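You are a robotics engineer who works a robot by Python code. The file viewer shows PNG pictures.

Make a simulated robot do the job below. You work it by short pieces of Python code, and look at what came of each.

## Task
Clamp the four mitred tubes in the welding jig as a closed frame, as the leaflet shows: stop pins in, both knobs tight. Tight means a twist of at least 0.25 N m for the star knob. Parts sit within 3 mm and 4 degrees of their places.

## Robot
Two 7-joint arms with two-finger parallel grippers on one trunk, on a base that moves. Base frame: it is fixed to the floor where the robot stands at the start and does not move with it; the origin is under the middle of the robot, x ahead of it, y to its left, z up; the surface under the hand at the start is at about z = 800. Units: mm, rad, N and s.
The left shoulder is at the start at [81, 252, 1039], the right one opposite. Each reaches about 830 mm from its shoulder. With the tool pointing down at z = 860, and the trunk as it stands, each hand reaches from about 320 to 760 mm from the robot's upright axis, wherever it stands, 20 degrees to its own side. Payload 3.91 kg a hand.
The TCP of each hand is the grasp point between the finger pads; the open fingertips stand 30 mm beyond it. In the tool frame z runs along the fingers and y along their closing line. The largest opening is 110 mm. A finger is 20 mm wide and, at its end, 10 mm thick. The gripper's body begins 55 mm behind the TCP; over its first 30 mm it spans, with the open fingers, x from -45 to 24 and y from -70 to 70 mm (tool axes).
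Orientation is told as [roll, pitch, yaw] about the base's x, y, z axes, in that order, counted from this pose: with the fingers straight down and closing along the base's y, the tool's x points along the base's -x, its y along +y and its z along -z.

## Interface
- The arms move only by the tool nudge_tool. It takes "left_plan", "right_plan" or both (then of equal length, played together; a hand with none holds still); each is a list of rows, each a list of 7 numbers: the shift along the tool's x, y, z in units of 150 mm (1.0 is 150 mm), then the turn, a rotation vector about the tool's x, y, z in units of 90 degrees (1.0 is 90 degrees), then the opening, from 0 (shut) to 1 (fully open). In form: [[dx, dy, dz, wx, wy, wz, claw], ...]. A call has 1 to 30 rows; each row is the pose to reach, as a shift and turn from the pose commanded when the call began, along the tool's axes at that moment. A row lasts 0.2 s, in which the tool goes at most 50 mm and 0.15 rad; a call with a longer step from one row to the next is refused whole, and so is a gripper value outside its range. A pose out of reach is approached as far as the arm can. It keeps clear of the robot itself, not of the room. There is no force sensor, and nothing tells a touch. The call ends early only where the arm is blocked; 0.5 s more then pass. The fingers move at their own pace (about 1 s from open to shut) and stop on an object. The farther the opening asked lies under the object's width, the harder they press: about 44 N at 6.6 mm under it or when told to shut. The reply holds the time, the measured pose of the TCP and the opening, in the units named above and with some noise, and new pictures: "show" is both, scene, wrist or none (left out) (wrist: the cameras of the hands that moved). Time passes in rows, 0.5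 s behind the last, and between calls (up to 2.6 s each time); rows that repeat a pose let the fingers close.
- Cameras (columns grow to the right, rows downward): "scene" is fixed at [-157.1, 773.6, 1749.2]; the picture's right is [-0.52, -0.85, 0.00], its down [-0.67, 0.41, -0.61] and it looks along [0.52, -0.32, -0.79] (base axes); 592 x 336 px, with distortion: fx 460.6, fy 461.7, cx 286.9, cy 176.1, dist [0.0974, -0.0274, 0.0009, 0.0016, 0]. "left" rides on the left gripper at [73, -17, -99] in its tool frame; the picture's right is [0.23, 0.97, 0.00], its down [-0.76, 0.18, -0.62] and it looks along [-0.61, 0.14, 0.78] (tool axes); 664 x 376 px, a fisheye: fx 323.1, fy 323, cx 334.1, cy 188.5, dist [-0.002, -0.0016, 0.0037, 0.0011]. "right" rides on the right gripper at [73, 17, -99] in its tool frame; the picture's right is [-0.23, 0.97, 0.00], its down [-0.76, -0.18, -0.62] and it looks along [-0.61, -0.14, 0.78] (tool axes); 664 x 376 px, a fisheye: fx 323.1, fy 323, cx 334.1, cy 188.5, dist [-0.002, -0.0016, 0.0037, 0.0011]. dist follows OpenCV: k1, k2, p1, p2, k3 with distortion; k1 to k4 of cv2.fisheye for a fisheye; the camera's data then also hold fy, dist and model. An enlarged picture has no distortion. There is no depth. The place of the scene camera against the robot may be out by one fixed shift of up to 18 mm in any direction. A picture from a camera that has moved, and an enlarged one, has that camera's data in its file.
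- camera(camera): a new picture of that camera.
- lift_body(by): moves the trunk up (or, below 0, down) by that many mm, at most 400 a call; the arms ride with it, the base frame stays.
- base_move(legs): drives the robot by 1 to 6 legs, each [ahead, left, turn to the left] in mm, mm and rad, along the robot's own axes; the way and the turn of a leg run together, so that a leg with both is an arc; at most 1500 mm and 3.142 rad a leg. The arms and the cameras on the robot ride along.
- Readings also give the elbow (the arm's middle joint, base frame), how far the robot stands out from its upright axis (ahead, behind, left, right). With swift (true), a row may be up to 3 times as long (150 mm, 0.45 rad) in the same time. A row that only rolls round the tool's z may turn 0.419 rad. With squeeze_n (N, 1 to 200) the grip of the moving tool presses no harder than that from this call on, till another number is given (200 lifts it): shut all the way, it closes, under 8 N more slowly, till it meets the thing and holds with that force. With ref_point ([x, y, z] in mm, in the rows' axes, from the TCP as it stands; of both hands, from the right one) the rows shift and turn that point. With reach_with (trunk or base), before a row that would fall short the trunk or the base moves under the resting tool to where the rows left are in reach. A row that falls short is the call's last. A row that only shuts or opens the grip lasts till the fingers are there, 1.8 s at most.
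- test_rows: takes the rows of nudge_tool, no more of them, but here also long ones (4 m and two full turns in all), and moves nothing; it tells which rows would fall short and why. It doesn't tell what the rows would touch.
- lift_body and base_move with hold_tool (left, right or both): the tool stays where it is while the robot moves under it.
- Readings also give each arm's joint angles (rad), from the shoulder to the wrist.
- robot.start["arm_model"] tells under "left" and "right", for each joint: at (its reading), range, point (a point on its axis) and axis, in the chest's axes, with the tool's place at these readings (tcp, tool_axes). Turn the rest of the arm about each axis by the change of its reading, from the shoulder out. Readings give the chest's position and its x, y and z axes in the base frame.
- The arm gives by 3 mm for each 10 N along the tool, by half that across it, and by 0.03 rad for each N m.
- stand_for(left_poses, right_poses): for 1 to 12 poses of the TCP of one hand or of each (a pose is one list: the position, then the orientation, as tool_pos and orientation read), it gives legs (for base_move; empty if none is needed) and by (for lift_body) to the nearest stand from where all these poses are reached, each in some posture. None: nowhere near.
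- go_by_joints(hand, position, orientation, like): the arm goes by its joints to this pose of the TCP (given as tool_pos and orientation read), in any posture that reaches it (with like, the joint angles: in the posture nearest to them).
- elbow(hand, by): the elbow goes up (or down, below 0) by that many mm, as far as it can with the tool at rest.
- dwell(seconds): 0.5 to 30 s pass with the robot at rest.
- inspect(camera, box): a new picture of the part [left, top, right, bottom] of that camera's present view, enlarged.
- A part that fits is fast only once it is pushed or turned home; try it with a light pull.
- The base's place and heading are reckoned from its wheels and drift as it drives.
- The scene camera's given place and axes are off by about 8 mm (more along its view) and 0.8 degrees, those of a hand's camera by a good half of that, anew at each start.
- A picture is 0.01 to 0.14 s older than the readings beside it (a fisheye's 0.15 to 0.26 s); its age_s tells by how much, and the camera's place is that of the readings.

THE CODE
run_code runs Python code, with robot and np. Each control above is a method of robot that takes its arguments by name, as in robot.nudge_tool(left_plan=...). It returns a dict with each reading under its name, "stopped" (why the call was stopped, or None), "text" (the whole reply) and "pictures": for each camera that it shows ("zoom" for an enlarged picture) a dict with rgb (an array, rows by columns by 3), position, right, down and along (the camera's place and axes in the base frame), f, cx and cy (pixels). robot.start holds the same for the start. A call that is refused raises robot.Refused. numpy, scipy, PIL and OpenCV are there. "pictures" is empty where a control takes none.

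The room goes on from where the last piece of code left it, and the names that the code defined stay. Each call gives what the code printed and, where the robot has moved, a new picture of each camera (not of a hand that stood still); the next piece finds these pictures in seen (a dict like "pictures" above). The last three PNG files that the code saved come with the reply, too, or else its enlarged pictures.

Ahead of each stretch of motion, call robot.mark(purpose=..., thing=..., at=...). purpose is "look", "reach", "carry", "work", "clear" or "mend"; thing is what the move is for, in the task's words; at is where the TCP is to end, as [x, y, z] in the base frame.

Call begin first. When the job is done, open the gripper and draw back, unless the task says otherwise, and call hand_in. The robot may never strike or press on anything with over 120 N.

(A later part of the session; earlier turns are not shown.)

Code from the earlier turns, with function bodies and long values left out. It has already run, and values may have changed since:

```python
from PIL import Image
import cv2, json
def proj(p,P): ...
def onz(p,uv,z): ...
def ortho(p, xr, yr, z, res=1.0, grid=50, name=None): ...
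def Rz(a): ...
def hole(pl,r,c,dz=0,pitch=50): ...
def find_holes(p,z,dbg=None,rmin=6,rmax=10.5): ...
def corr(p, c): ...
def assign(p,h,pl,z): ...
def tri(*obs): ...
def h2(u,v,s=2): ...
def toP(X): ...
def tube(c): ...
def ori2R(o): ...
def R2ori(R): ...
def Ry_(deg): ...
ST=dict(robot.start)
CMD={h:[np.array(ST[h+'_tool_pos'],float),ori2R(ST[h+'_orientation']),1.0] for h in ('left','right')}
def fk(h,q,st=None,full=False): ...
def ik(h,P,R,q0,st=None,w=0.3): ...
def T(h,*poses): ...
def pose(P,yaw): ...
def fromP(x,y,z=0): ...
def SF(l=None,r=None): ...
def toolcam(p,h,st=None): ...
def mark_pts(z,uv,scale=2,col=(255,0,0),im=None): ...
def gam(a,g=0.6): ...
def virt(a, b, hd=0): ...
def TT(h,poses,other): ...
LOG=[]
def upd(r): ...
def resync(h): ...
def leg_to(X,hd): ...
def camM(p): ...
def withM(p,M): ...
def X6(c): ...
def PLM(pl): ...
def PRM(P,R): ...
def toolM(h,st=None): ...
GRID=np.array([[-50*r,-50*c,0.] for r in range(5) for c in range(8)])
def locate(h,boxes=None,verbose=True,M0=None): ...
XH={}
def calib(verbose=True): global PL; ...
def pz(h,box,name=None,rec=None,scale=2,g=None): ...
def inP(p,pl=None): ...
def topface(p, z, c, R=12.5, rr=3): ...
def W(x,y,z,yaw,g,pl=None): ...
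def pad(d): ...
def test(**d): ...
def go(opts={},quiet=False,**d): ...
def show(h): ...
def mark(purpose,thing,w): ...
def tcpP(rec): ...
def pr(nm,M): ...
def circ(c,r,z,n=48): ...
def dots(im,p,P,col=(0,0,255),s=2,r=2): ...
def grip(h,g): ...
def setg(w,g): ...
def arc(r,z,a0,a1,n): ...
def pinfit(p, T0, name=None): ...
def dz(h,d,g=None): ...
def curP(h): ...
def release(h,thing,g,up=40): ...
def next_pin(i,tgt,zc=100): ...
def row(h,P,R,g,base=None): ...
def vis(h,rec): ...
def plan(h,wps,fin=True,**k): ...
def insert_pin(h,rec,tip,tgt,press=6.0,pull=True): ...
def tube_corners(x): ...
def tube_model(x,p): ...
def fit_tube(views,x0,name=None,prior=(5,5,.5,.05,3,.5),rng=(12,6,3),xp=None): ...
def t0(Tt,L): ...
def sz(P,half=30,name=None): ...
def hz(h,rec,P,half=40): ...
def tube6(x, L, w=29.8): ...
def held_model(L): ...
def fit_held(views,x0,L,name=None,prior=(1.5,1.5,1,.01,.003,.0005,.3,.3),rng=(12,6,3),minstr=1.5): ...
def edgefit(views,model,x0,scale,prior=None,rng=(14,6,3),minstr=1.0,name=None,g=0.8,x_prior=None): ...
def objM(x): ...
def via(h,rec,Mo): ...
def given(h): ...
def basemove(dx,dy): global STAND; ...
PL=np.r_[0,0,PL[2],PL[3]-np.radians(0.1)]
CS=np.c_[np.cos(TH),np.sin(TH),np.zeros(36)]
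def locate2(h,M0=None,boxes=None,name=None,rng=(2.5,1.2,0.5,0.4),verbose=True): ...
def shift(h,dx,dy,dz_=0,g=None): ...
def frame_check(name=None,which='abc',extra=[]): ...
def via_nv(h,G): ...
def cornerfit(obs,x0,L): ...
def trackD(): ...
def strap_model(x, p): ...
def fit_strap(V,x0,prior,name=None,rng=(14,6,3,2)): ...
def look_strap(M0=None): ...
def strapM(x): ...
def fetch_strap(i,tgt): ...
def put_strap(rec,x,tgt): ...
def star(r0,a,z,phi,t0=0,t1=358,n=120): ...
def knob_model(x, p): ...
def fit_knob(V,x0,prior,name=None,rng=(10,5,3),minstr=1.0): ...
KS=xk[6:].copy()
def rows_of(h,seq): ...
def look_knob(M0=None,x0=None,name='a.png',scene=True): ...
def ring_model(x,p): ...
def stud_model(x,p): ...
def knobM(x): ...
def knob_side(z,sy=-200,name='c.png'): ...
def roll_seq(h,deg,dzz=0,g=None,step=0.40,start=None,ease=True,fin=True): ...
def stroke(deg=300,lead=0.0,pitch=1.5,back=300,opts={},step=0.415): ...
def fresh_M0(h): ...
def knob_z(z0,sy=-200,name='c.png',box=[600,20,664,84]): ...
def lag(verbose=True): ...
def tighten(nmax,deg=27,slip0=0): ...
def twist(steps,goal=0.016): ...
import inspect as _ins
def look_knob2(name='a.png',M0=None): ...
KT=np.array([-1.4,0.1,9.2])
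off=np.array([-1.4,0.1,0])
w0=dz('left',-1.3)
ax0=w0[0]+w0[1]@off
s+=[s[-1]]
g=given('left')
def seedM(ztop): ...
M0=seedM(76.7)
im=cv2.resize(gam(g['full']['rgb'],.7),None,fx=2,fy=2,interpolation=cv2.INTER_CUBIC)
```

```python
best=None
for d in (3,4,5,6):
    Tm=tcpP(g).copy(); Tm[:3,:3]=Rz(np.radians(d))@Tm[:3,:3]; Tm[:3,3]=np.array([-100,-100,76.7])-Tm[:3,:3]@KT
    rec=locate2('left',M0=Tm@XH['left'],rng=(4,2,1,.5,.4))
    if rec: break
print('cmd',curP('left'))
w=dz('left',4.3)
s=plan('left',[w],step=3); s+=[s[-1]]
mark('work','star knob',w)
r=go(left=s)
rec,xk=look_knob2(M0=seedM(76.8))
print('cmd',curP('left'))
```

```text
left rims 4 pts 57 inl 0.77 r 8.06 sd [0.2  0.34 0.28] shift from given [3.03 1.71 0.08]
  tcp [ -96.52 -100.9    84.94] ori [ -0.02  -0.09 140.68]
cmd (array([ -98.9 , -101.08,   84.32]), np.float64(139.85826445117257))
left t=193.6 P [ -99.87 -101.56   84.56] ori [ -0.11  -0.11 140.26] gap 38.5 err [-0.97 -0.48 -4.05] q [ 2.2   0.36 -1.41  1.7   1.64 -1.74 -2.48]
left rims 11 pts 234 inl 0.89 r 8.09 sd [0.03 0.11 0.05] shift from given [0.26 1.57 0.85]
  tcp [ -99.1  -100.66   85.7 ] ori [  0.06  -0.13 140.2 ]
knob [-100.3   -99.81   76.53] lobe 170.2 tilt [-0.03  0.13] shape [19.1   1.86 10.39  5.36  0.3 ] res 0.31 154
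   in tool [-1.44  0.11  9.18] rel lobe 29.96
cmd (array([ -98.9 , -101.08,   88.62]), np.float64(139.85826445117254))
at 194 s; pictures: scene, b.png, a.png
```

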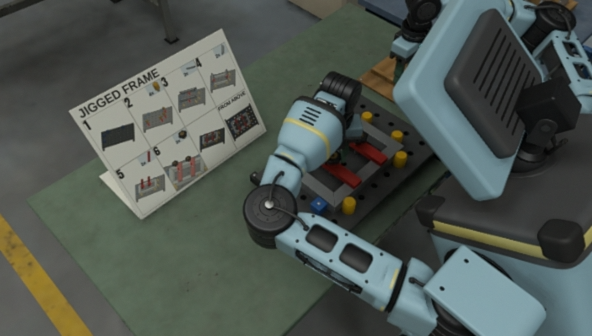

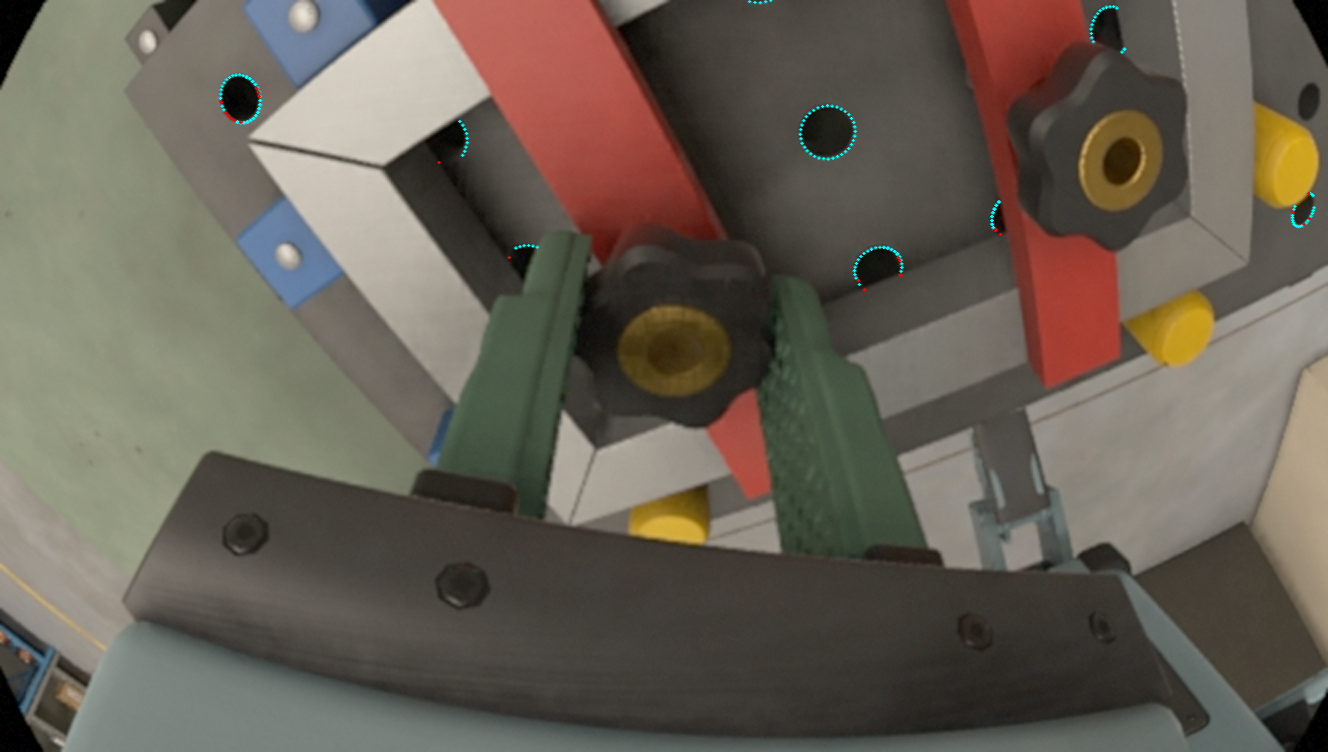

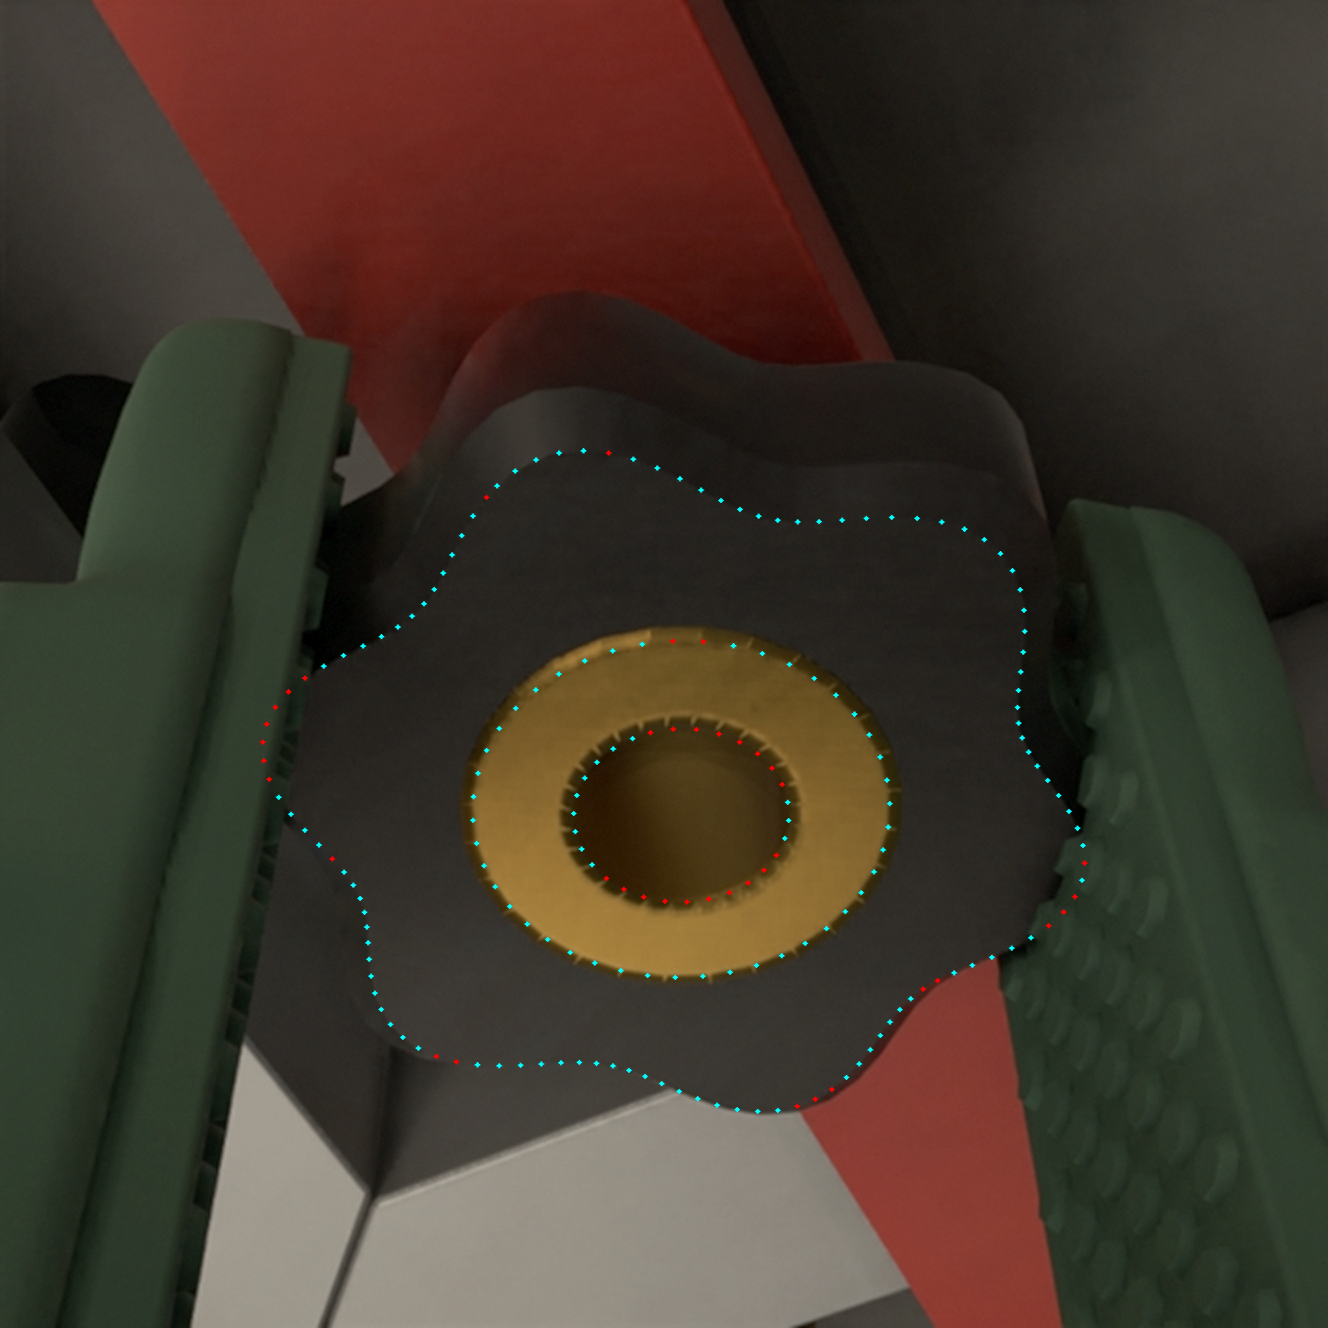

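```python
def stroke2(deg=300,lead=0.0,to=None,back=300,pitch=1.5,step=0.415,opts={}):
    h='left'; w0=dz(h,lead,60)
    s=roll_seq(h,back,0,start=w0,step=0.415)
    if to is not None:
        d=W(to[0],to[1],0,0,0)[0]-w0[0]; d[2]=0
        s=[(P+d*min(1,(i+1)/5),R,g_) for i,(P,R,g_) in enumerate(s)]
    s=[w0]+s; w1=setg(s[-1],0); s+=[w1]
    s2=roll_seq(h,-deg,-pitch*deg/360,start=w1,step=step)
    mark('work','star knob',s2[-1])
    if len(s)+len(s2)<=30 and not opts: return go(left=s+s2)
    go(left=s,opts=opts,quiet=True); return go(left=s2+[s2[-1]])
r=stroke2(lead=-2.9,to=(-100,-100))
KT=np.array([0,0.12,9.2])
print(r['stopped'],curP('left'))
g=given('left'); Tm=tcpP(g); pr('given',Tm)
vk=pz('left',[255,80,415,240],None,g); ax=-Tm[:3,2]; e=R2ori(Tm[:3,:3])
x=fit_knob([vk],[*(Tm[:3,3]+Tm[:3,:3]@KT),e[2]+np.radians(30),-ax[1],ax[0],*KS],(2,2,2,.05,.006,.006,.01,.01,.01,.01,.01),'a.png',rng=(24,16,8,4,2))
print('in tool',Tm[:3,:3].T@(x[:3]-Tm[:3,3]),np.degrees(x[3]-e[2]))
```

```text
left t=200.6 P [-101.9   -99.25   82.56] ori [  0.    -0.17 140.03] gap 38.4 err [-1.9   0.75 -1.9 ] q [ 2.22  0.37 -1.42  1.71  1.65 -1.73 -2.48]
None (array([-100.  , -100.  ,   84.47]), np.float64(139.85826445117257))
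given [-100.35 -100.39   83.11] ori [ -0.08  -0.22 140.04]
knob [ -99.83 -101.     75.4 ] lobe 169.9 tilt [0.16 0.1 ] shape [19.1   1.86 10.39  5.36  0.3 ] res 0.33 162
in tool [0.82 0.15 7.71] 29.857535625283106
at 201 s; pictures: scene, a.png
```

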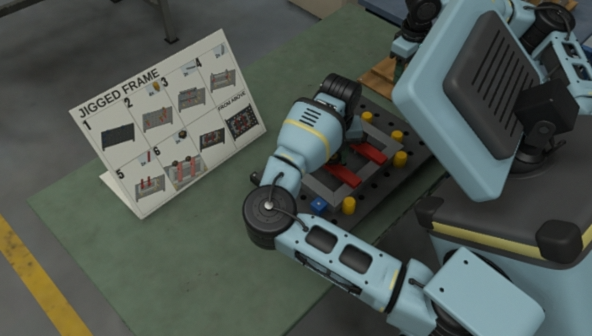

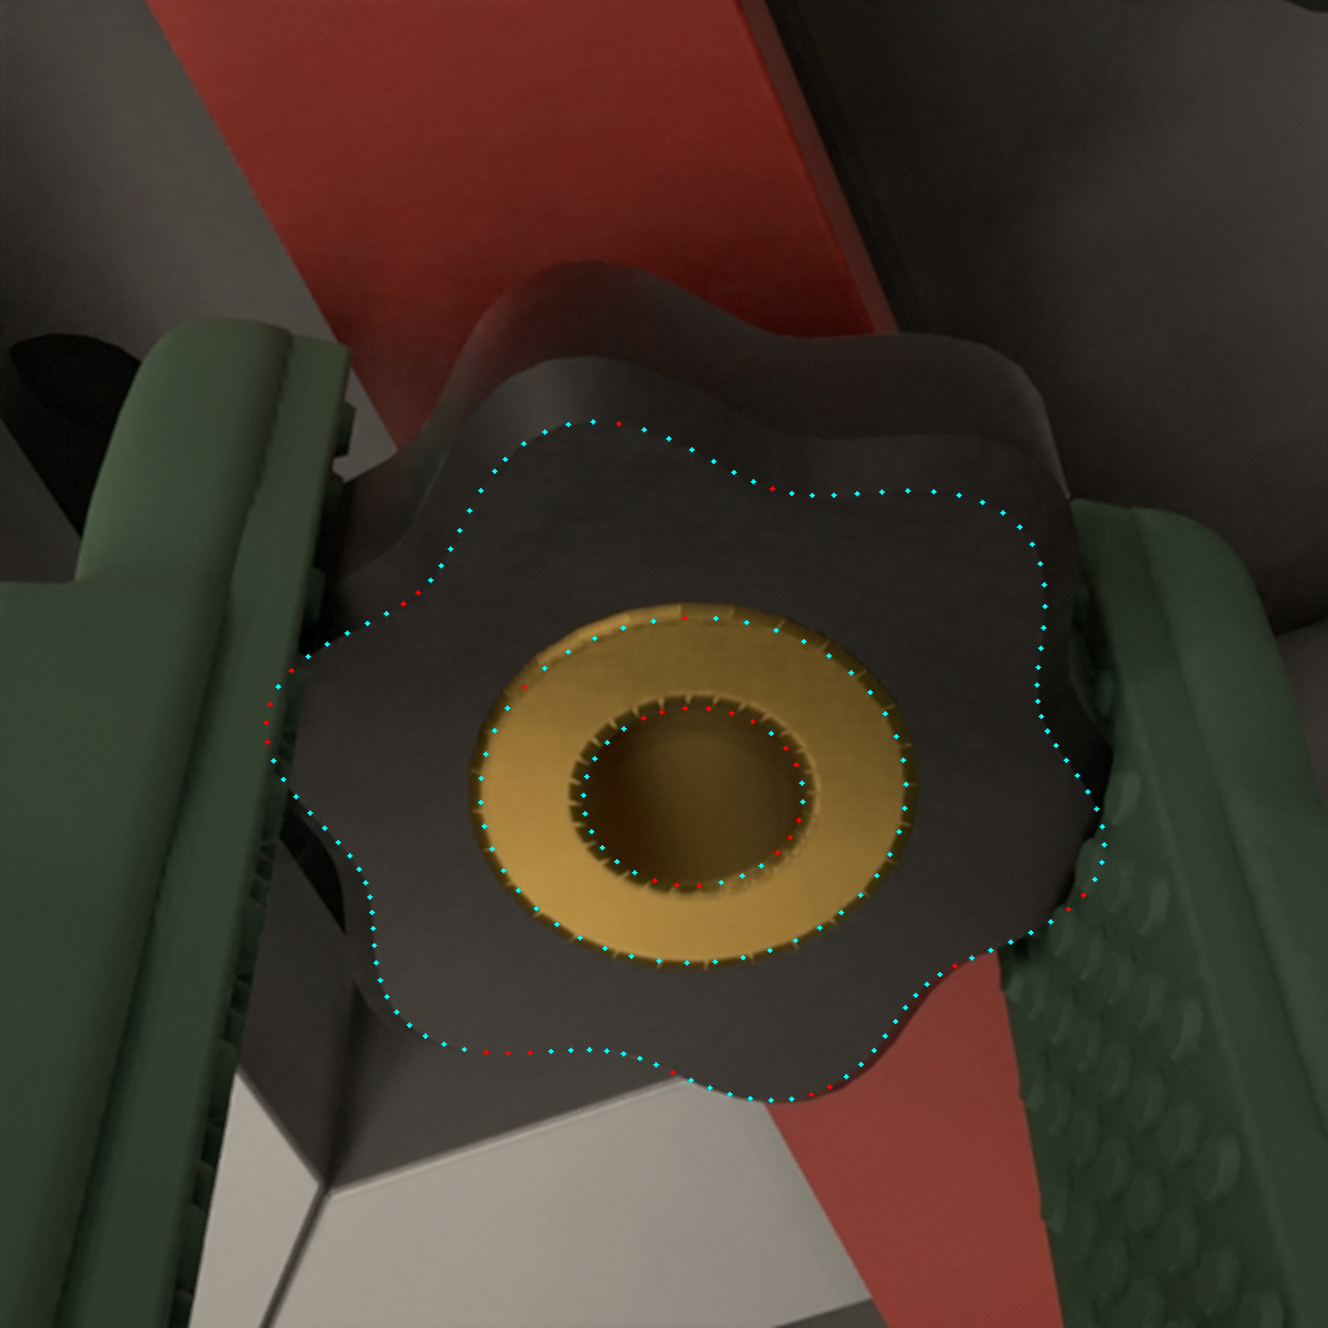

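```python
r=stroke2(lead=0.4)
if not r['stopped'] and abs(ST['left_finger_gap']-38.5)<1: r=stroke2()
KT=np.array([0.8,0.15,8.0])
def seek(ztop,ds=(0,2,4,6,8)):
    g=given('left'); best=None
    for d in ds:
        Tm=tcpP(g).copy(); Tm[:3,:3]=Rz(np.radians(d))@Tm[:3,:3]; Tm[:3,3]=np.array([-100,-100,ztop])-Tm[:3,:3]@KT
        im=gam(g['full']['rgb'],1).astype(np.float32).mean(2)
        M=Tm@XH['left']; uv=proj(withM(g['full'],M),np.array([[0,0,0],[-100,-150,0],[-50,-50,0]],float))
        v=cv2.remap(im,uv[None,:,0].astype(np.float32),uv[None,:,1].astype(np.float32),cv2.INTER_LINEAR).sum()
        if best is None or v<best[0]: best=(v,d,M)
    return best
print(seek(72.8)[:2])
try: rec,xk=look_knob2(M0=seek(72.8)[2])
except Exception as ex: print('fit failed',ex)
print(curP('left'))
```

```text
left t=207.8 P [-102.7   -99.16   81.06] ori [  0.06  -0.06 140.31] gap 38.4 err [-2.7   0.84 -2.55] q [ 2.2   0.37 -1.42  1.72  1.64 -1.73 -2.47]
left t=215.0 P [-102.5   -99.62   80.66] ori [ -0.06   0.06 140.03] gap 38.4 err [-2.5   0.38 -1.7 ] q [ 2.21  0.37 -1.42  1.72  1.65 -1.73 -2.48]
(np.float32(11.414714), 4)
few 2
fit failed 'NoneType' object is not subscriptable
(array([-100.  , -100.  ,   82.37]), np.float64(139.85826445117257))
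at 215 s; pictures: scene, 815_zoom.png, 816_zoom.png, 817_zoom.png
```

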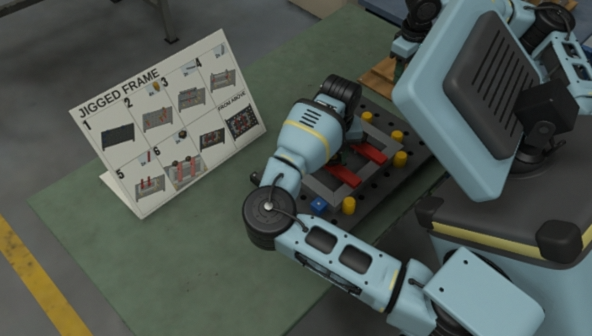

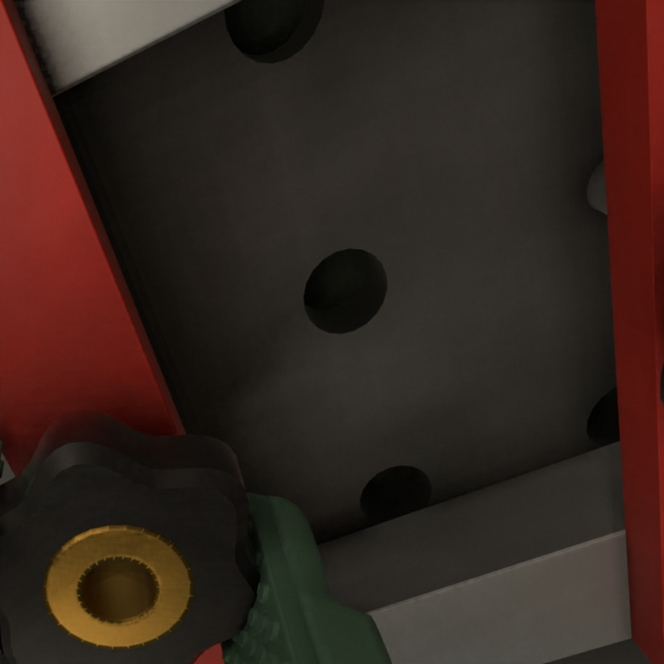

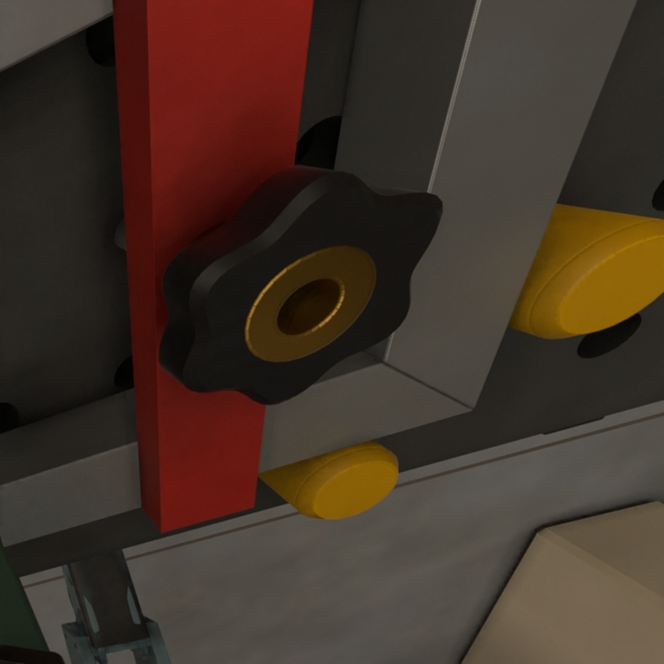

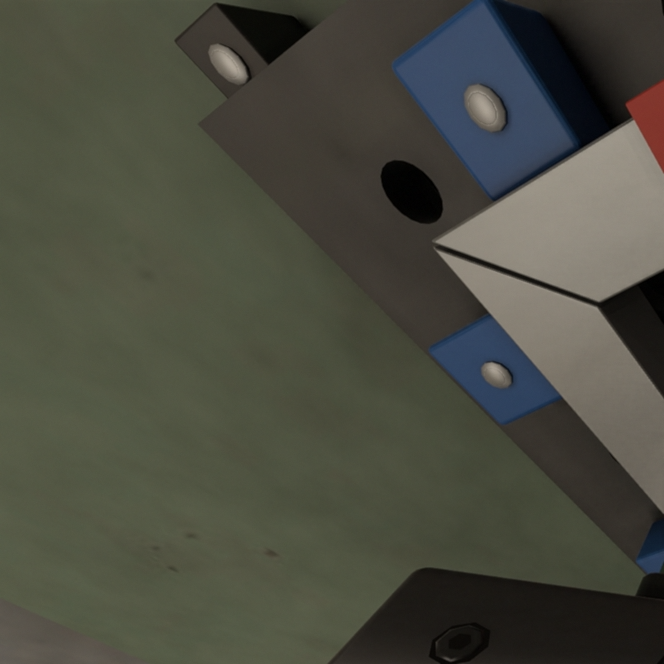

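```python
src=_ins.getsource(locate2).replace('def locate2','def locate3').replace("M=Mg.copy() if M0 is None else M0.copy()","Mg=Mg if M0 is None else M0.copy(); M=Mg.copy()").replace("as_rotvec()/0.003","as_rotvec()/0.02")
exec(src)
def look_knob3(M0,name='a.png'):
    rec=locate3('left',M0=M0,rng=(4,2,1,.5,.4),name='b.png'); Tm=tcpP(rec)
    vk=pz('left',[255,80,415,240],None,rec); e=R2ori(Tm[:3,:3])
    x0=np.r_[Tm[:3,3]+Tm[:3,:3]@KT,e[2]+np.radians(30)]; ax=-Tm[:3,2]
    x=fit_knob([vk],[*x0,-ax[1],ax[0],*KS],(2,2,2,.05,.006,.006,.01,.01,.01,.01,.01),None,rng=(24,16,8,4,2))
    print('   in tool',Tm[:3,:3].T@(x[:3]-Tm[:3,3]),'rel lobe %.2f'%np.degrees(x[3]-e[2]))
    return rec,x
rec,xk=look_knob3(seek(72.8)[2])
v1=hz('left',rec,np.array([-100,-200,71.5]),60)
best=None
for d in range(0,60,15):
    x,e,n=edgefit([v1],knob_model,[-100,-200,71.5,np.radians(d),0,0,*KS],[1,1,1,.01,.01,.01,1,1,1,1,1],prior=(.3,.3,2,.3,.002,.002,.01,.01,.01,.01,.01),rng=(16,8,4,2))
    print('knob1',x[:3],np.degrees(x[3])%60,e,n)
```

```text
left rims 10 pts 222 inl 0.89 r 8.09 sd [0.03 0.11 0.05] shift from given [-0.55  0.15 -0.02]
  tcp [-101.05  -99.09   80.79] ori [  0.06  -0.02 143.6 ]
knob [-100.26  -99.84   72.8 ] lobe 173.5 tilt [-0.08  0.02] shape [19.1   1.86 10.39  5.36  0.3 ] res 0.30 160
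   in tool [1.08 0.13 7.98] rel lobe 29.87
knob1 [-100.22 -200.32   71.85] 56.290528672662134 0.24386601609420194 163
knob1 [-100.22 -200.32   71.85] 56.304705062003585 0.2618994723872577 163
knob1 [ -99.99 -200.11   72.14] 34.61341102137106 0.33175720090069954 73
knob1 [-100.22 -200.32   71.85] 56.293329827717926 0.25017736478682207 162
at 215 s; pictures: b.png
```

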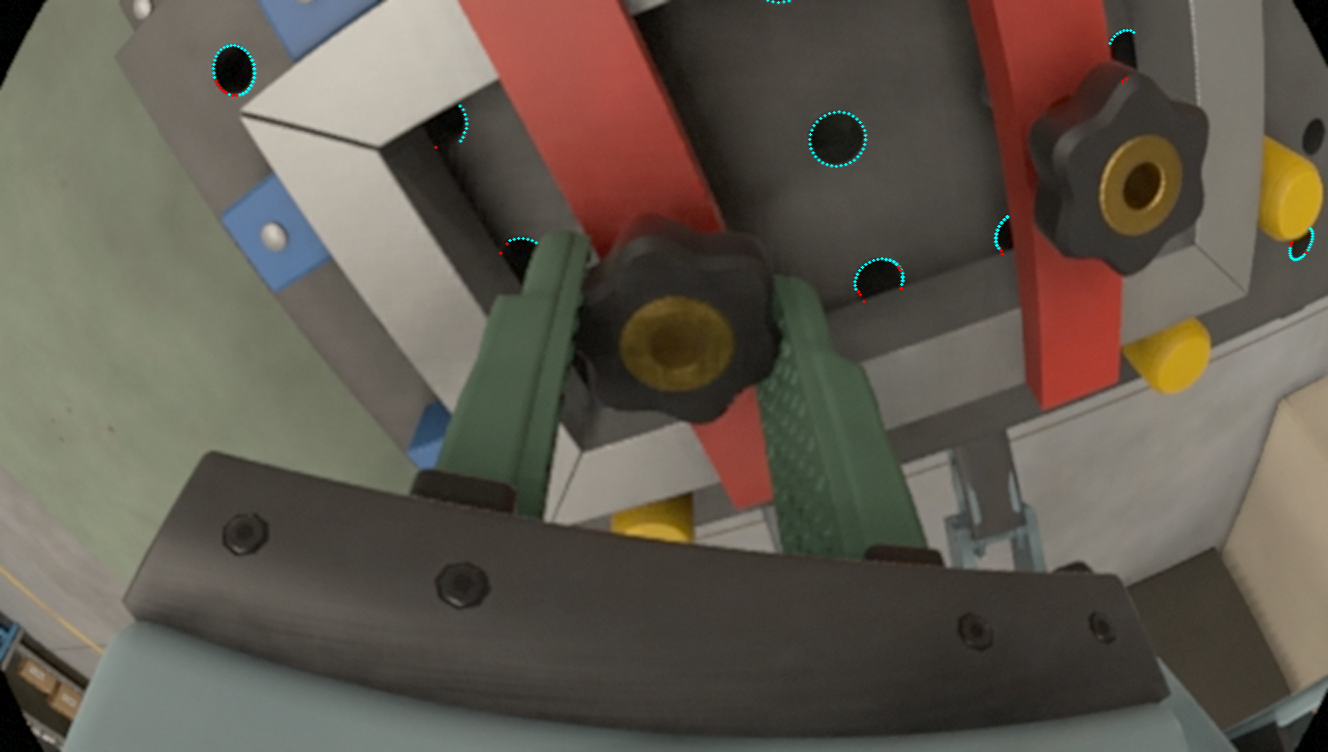

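```python
for l in LOG[-30:]:
    if 'left_orientation' in l: print(l['clock'],np.round(np.degrees(l['left_orientation'][2]-PL[3]),2),l['left_finger_gap'],l['left_joint angles'][6],np.round(l['left_tool_pos'],1))
```

```text
122.5 0.17 61.5 0.606 [359.8 615.3 955.8]
123.8 0.17 61.5 0.606 [359.9 615.4 955.7]
124.7 0.17 61.5 0.606 [359.5 615.6 955.1]
126.0 0.17 61.5 0.606 [359.9 615.8 954.8]
126.7 0.17 61.5 0.606 [359.9 615.9 954.7]
130.0 44.97 44.4 1.37 [370.9 620.2 834.7]
133.5 79.92 44.4 2.77 [409.  196.8 935.5]
134.9 80.27 44.6 2.787 [407.  195.8 925.3]
138.9 140.54 44.6 -2.433 [405.7 195.7 925.1]
139.6 140.49 44.6 -2.433 [405.7 195.7 925.2]
146.6 140.03 44.6 -2.44 [406.5 194.5 921.5]
153.8 140.14 44.6 -2.436 [406.2 195.6 921.5]
161.0 140.2 44.6 -2.436 [406.5 194.7 919.9]
165.7 80.04 44.6 2.787 [407.3 195.5 920.3]
168.3 -110.13 44.6 -0.524 [406.1 193.6 919.4]
169.2 -137.11 44.6 -0.995 [405.7 193.8 919.3]
170.3 -163.93 44.6 -1.463 [406.2 193.7 917.5]
171.4 -190.74 44.5 -1.93 [408.6 195.2 918.8]
173.5 154.87 41.0 -2.178 [407.9 194.9 918.8]
174.4 147.02 38.5 -2.316 [408.2 194.9 918.9]
175.7 146.1 60.4 -2.335 [406.7 195.5 919.8]
180.0 -77.87 60.4 -0.703 [211.4 627.3 875.8]
182.2 -77.87 38.5 -0.703 [212.4 625.4 835.7]
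187.1 79.87 38.5 2.723 [383.9 291.8 937.8]
188.6 80.27 38.5 2.735 [384.9 290.8 925.3]
192.4 140.26 38.5 -2.48 [385.2 291.3 923.9]
193.6 140.26 38.5 -2.48 [385.2 291.3 923.9]
200.6 140.03 38.4 -2.478 [382.7 293.1 921.9]
207.8 140.31 38.4 -2.473 [381.9 293.  920.4]
215.0 140.03 38.4 -2.478 [382.2 292.6 920. ]
at 215 s; pictures: none, as the robot has not moved
```

```python
h='left'; w0=dz(h,0,60)
s=[w0]+roll_seq(h,300,0,start=w0,step=0.415); w1=setg(s[-1],0); s+=[w1]
s2=roll_seq(h,-205,-1.5*205/360,start=w1,step=0.40)
mark('work','star knob',s2[-1])
r=go(left=s+s2+[s2[-1]],opts=dict(squeeze_n=22))
def lagr():
    cy=R2ori(CMD['left'][1])[2]; wrap=lambda a:(a+np.pi)%(2*np.pi)-np.pi
    g=given('left'); Tg=PLM(PL)@tcpP(g)
    a=wrap(ST['left_orientation'][2]-cy); b=wrap(R2ori(Tg[:3,:3])[2]-cy)
    Tm=tcpP(g); vk=pz('left',[255,80,415,240],None,g); ax=-Tm[:3,2]; e=R2ori(Tm[:3,:3]); best=None
    for d in (30,38,46):
        x,er,n=edgefit([vk],knob_model,[*(Tm[:3,3]+Tm[:3,:3]@KT),e[2]+np.radians(d),-ax[1],ax[0],*KS],[1,1,1,.01,.01,.01,1,1,1,1,1],prior=(2,2,2,.2,.004,.004,.01,.01,.01,.01,.01),rng=(24,16,8,4,2))
        if best is None or n/(er+.2)>best[0]: best=(n/(er+.2),x,n)
    x=best[1]; rel=np.degrees(x[3]-e[2])-30
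    print('yaw cmd %.1f lag reading %.4f given %.4f | slip %.2f (n %d) in tool %s gap %s'%(np.degrees(cy-PL[3]),a,b,rel,best[2],np.round(Tm[:3,:3].T@(x[:3]-Tm[:3,3]),2),ST['left_finger_gap']))
    return a,b,rel
a,b,rel=lagr()
```

```text
left t=222.3 P [-101.32 -101.64   79.66] ori [  -0.17   -0.34 -125.2 ] gap 38.8 err [-1.32 -1.64 -1.85] q [ 2.24  0.37 -1.46  1.71  1.67 -1.69 -0.83]
yaw cmd -125.1 lag reading -0.0009 given -0.0024 | slip -0.15 (n 162) in tool [0.04 0.17 8.52] gap 38.8
at 222 s; pictures: scene, left, 829_zoom.png
```

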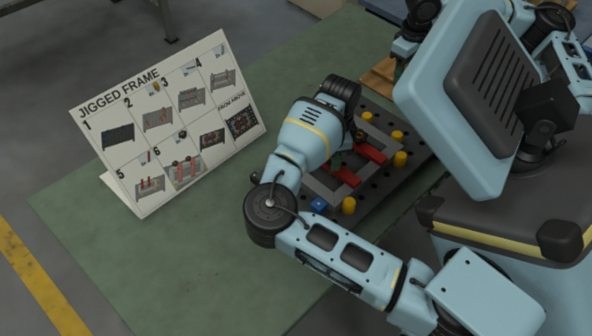

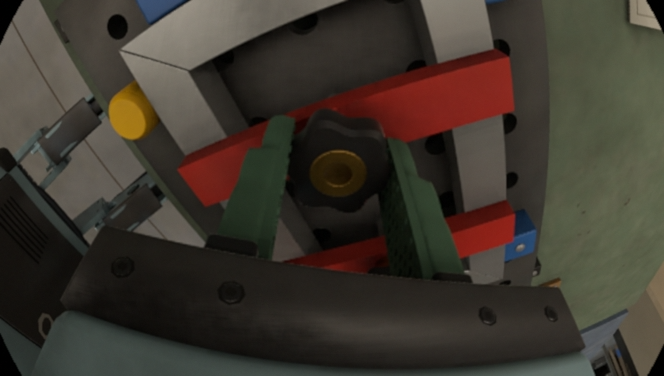

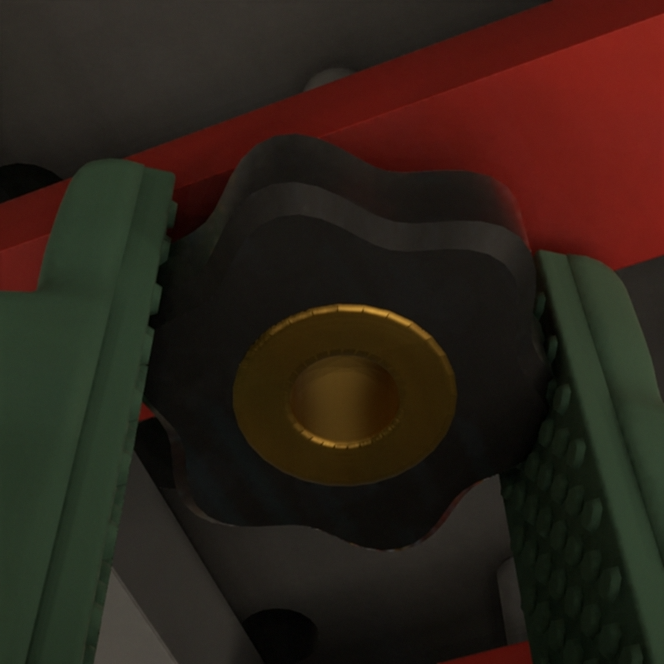

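```python
KT=np.array([0.04,0.17,8.5])
for i in range(6):
    s=roll_seq('left',-14,-1.5*14/360,step=0.13,ease=False); s+=[s[-1]]
    mark('work','star knob',s[-1]); r=go(left=s,quiet=True)
    a,b,rel=lagr()
    if r['stopped'] or (a+b)/2>0.006 or abs(rel)>1.2 or ST['left_finger_gap']>39.3: break
print(ST['left_joint angles'])
```

```text
yaw cmd -139.1 lag reading 0.0004 given 0.0005 | slip -0.16 (n 162) in tool [0.02 0.2  8.54] gap 38.8
yaw cmd -153.1 lag reading -0.0012 given -0.0008 | slip -0.10 (n 170) in tool [-0.05  0.2   8.64] gap 38.8
yaw cmd -167.1 lag reading 0.0041 given 0.0051 | slip -0.14 (n 166) in tool [-0.06  0.23  8.6 ] gap 38.8
yaw cmd -181.1 lag reading 0.0095 given 0.0093 | slip -0.00 (n 164) in tool [-0.03  0.21  8.46] gap 38.8
[2.224, 0.37, -1.438, 1.71, 1.658, -1.714, -1.794]
at 225 s; pictures: scene, left, 836_zoom.png, 839_zoom.png, 842_zoom.png
```

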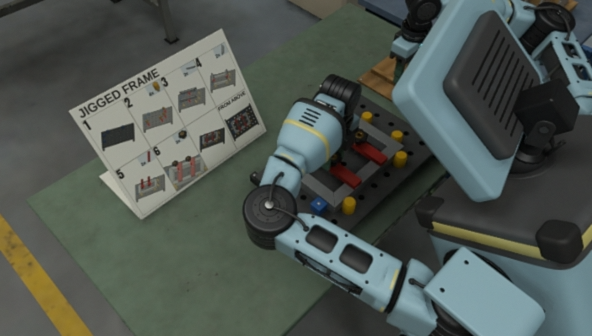

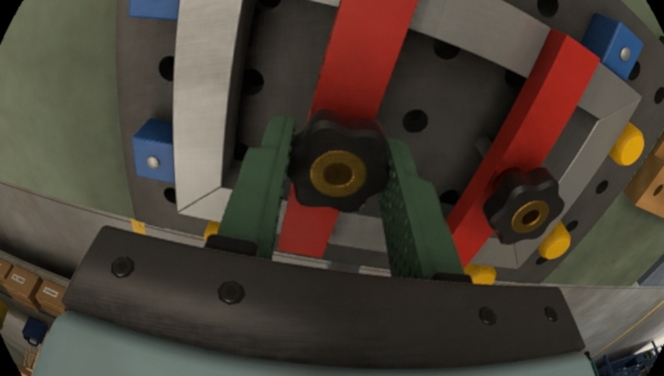

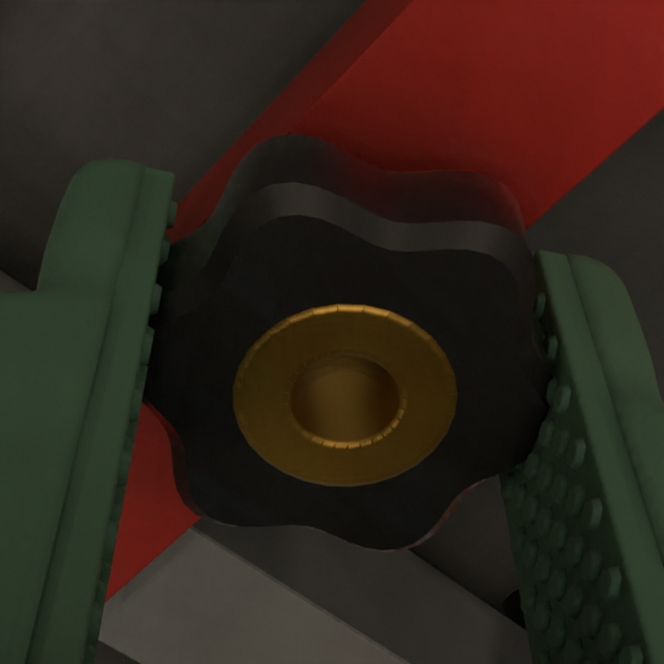

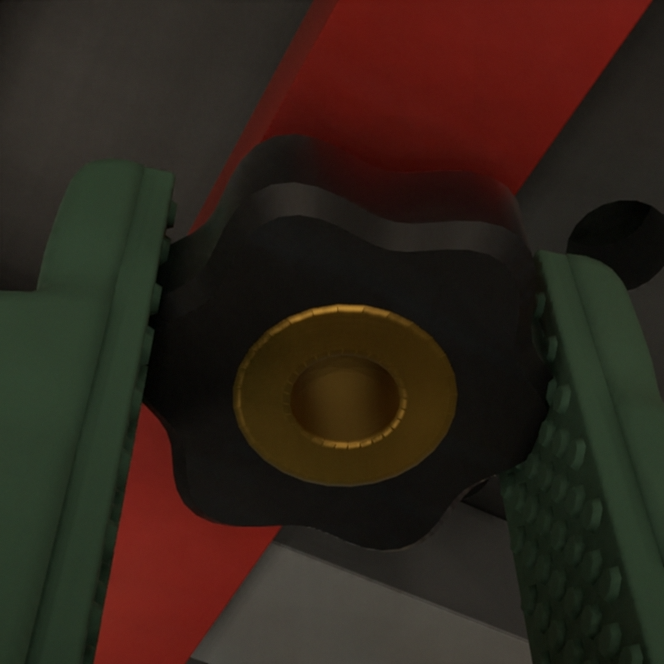

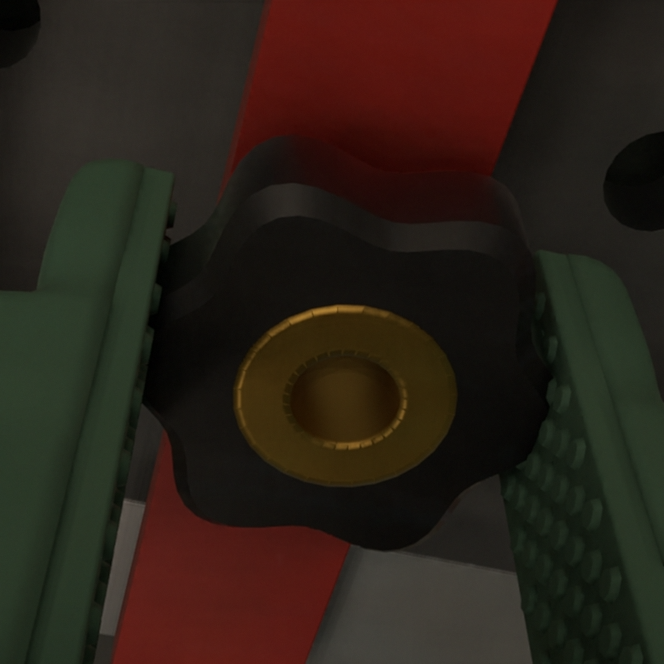

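```python
rec,xk=look_knob2(name=None)
vA=pz('left',[250,0,480,230],None,rec); vB=pz('left',[230,110,400,280],None,rec); vC=pz('left',[420,10,660,250],None,rec)
vs=sz([-140,-150,44],62)
st2=fit_strap([vA,vB,vs],[-99.3,-99.4,44,0,0,0,27.95,6.35,170],(2,2,.05,.05,.001,.001,.01,.01,.01),'a.png',rng=(24,12,6,3,2))
st1=fit_strap([vC,vs],[-99.8,-199.7,44,0,0,0,27.95,6.35,170],(2,2,.05,.05,.001,.001,.01,.01,.01),None,rng=(24,12,6,3,2))
print(curP('left'))
```

```text
left rims 15 pts 405 inl 0.82 r 8.09 sd [0.03 0.03 0.02] shift from given [-1.32  4.07 -0.88]
  tcp [-100.56  -99.99   79.98] ori [   0.18   -0.27 -178.21]
knob [-100.59 -100.23   71.58] lobe -148.2 tilt [0.01 0.11] shape [19.1   1.86 10.39  5.36  0.3 ] res 0.31 163
   in tool [0.01 0.21 8.4 ] rel lobe 29.99
strap [-100.96  -99.51   44.  ] ang/tilt [-0.09  0.02 -0.  ] w,r,L [ 27.95   6.35 170.  ] res 0.30 222
strap [ -99.85 -199.54   44.  ] ang/tilt [ 0.07 -0.   -0.  ] w,r,L [ 27.95   6.35 170.  ] res 0.47 258
(array([-100.  , -100.  ,   81.28]), np.float64(178.8580853672062))
at 225 s; pictures: b.png, a.png
```

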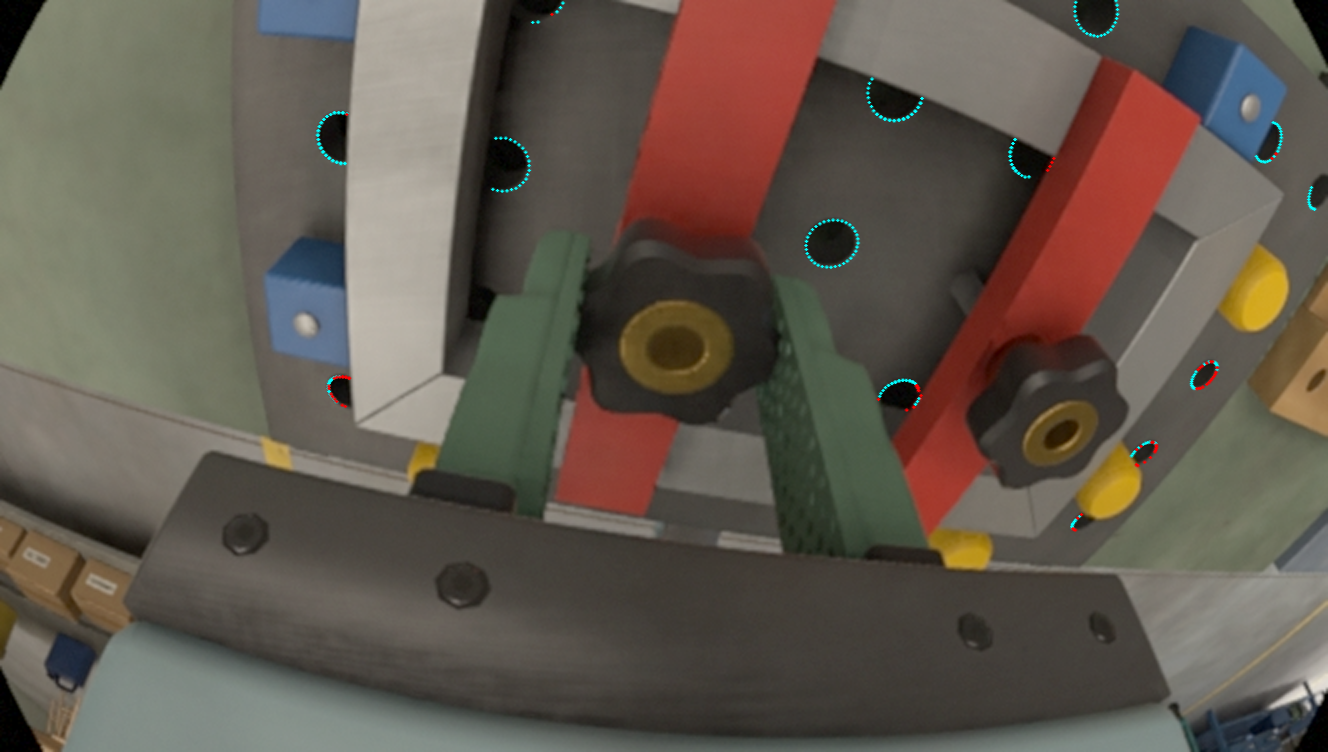

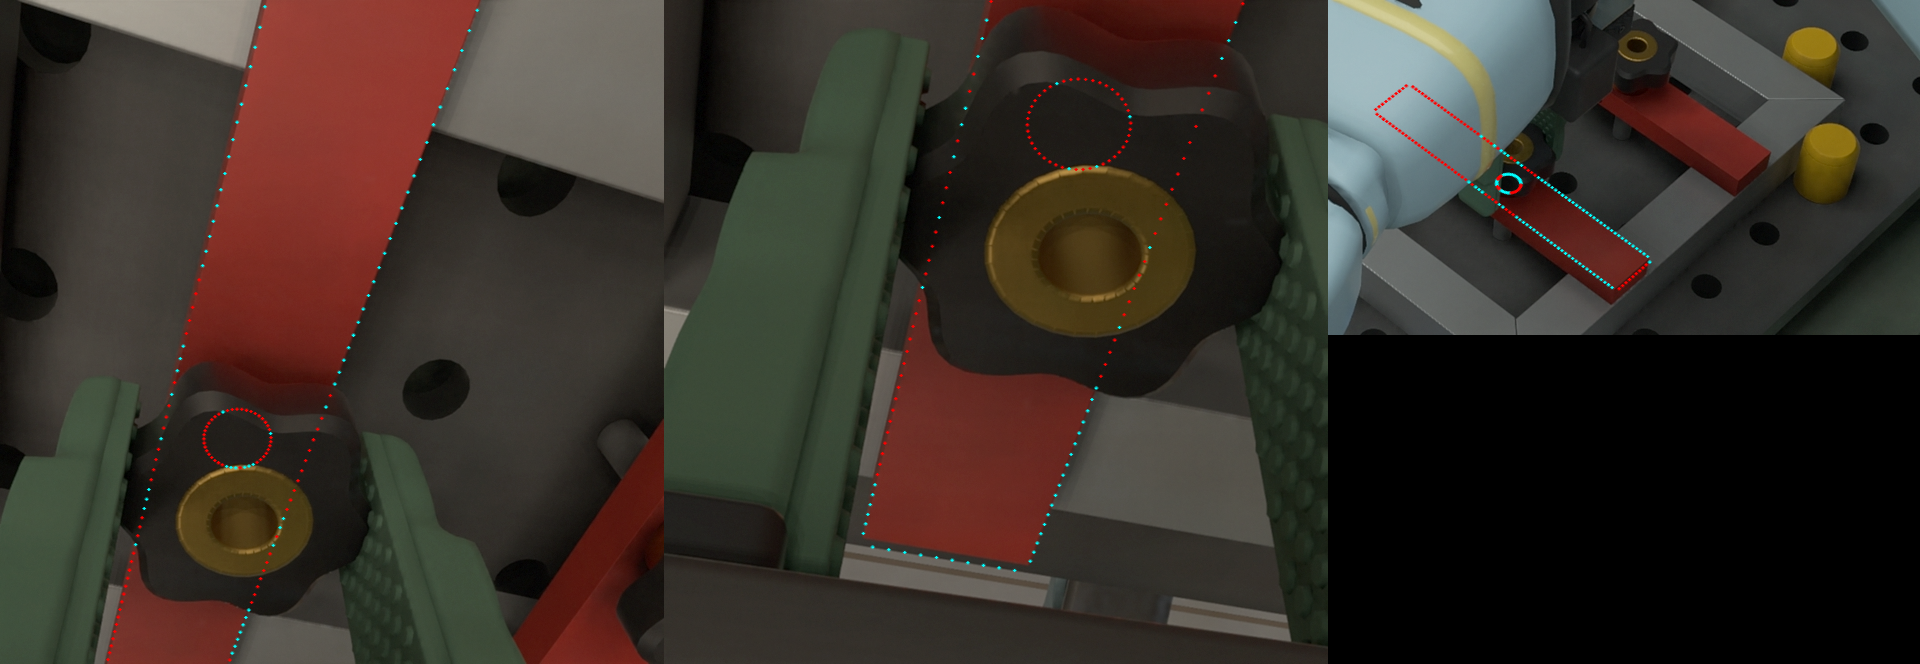

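```python
for i,d in enumerate((6,6,6,6)):
    s=roll_seq('left',-d,0,step=0.06,ease=False); s+=[s[-1],s[-1]]
    mark('work','star knob',s[-1]); r=go(left=s,quiet=True,opts=dict(squeeze_n=200) if i==0 else {})
    a,b,rel=lagr()
    if r['stopped'] or (a+b)/2>0.016 or abs(rel)>2: break
print(ST['left_joint angles'])
print(lag())
```

```text
yaw cmd -187.1 lag reading 0.0102 given 0.0111 | slip 0.04 (n 159) in tool [-0.07  0.18  8.5 ] gap 38.7
yaw cmd 166.9 lag reading 0.0199 given 0.0172 | slip 0.11 (n 163) in tool [-0.02  0.18  8.43] gap 38.7
[2.213, 0.37, -1.428, 1.71, 1.651, -1.723, -1.993]
yaw cmd 166.9 lag: reading 0.0199 given 0.0172 vision 0.0206 (rims 12) | knob z 71.55 slip -29.88 deg, lobe 18.2 gap 38.7
(np.float64(0.019893806546120274), np.float64(0.017231732618926188), np.float64(0.02055597662668074), np.float64(-29.879459661465695))
at 227 s; pictures: scene, left, 864_zoom.png, 865_zoom.png, 866_zoom.png
```

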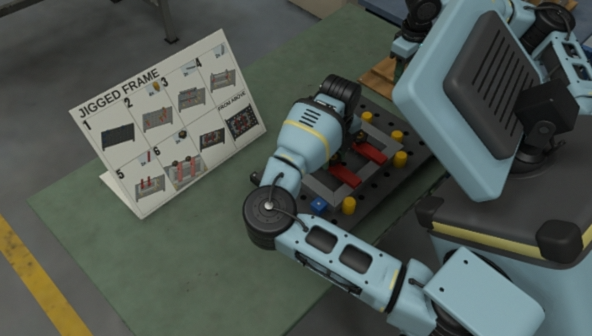

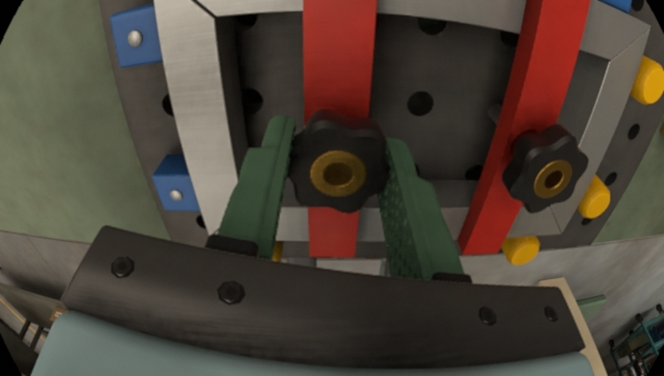

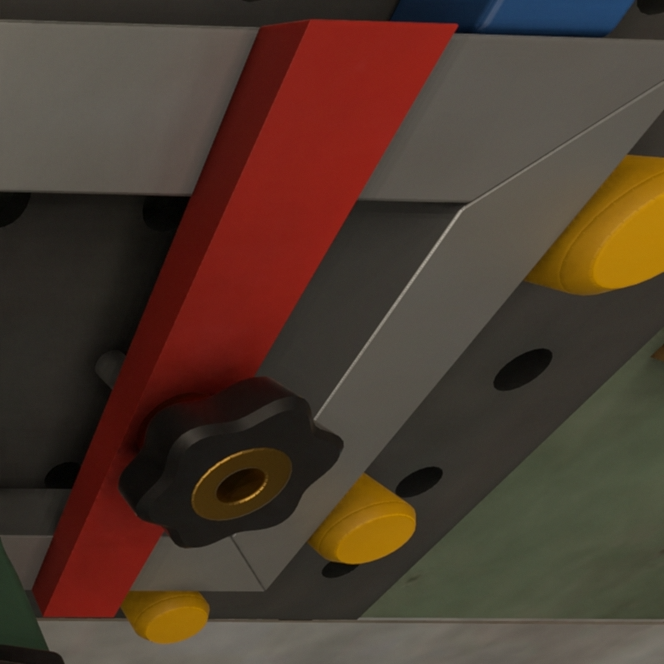

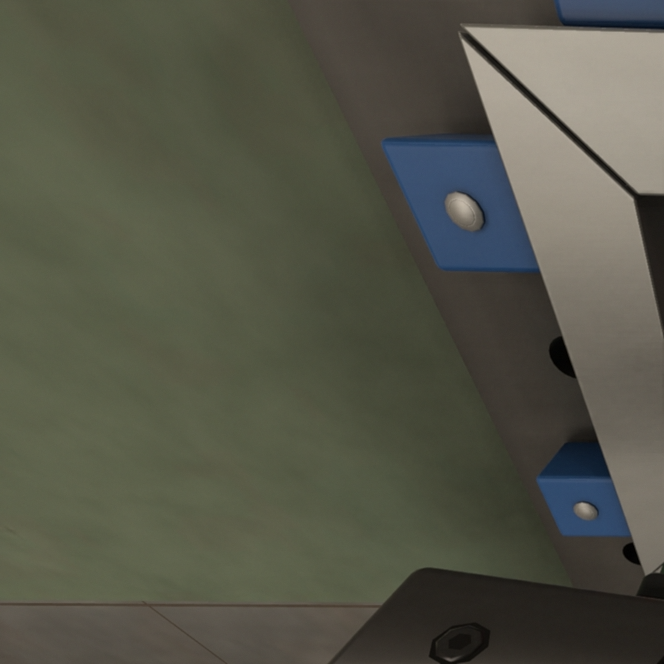

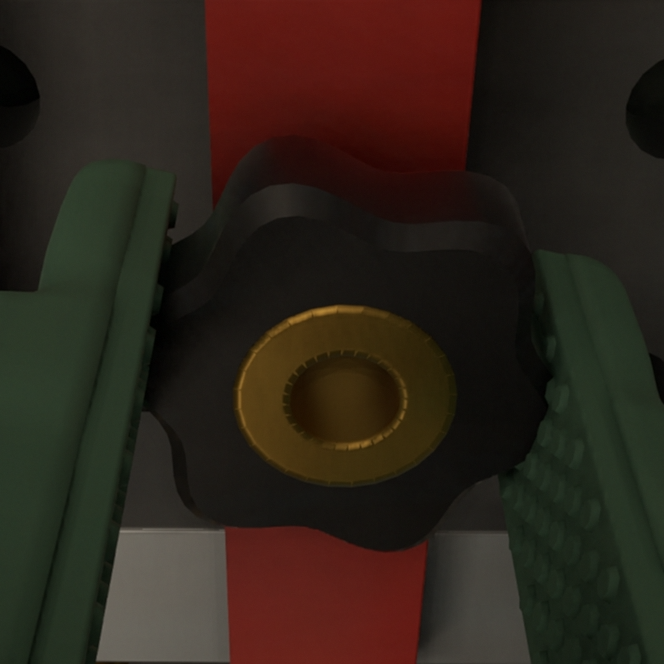

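```python
y0=-193.14
w0=dz('left',0,60)
wl=[W(-100,-100,135,y0+4,66),W(-135,60,175,y0+50,75),W(-170,210,175,y0+100,80)]
sl=plan('left',wl,step=40,astep=0.135,start=w0)
sr=plan('right',[W(-100,-470,185,0,80)],n=len(sl))
sl=[w0]+sl; sr=[tuple(CMD['right'])]+sr
print(len(sl),test(left=sl,right=sr))
mark('clear','star knob',sl[-1])
r=go(left=sl,right=sr)
```

```text
18 every row is in reach
left t=231.4 P [-171.46  210.05  172.16] ori [ -0.34  -0.23 -92.82] gap 79.7 err [-1.46  0.05 -2.84] q [ 2.48  1.24 -1.45  2.    1.87 -1.92 -0.78]
right t=231.4 P [-100.31 -469.51  183.56] ori [ 0.11 -0.11 -0.  ] gap 79.8 err [-0.31  0.49 -1.44] q [ 2.46  0.97 -1.46  1.76  1.82 -1.89  0.82]
at 231 s; pictures: scene, right, left
```

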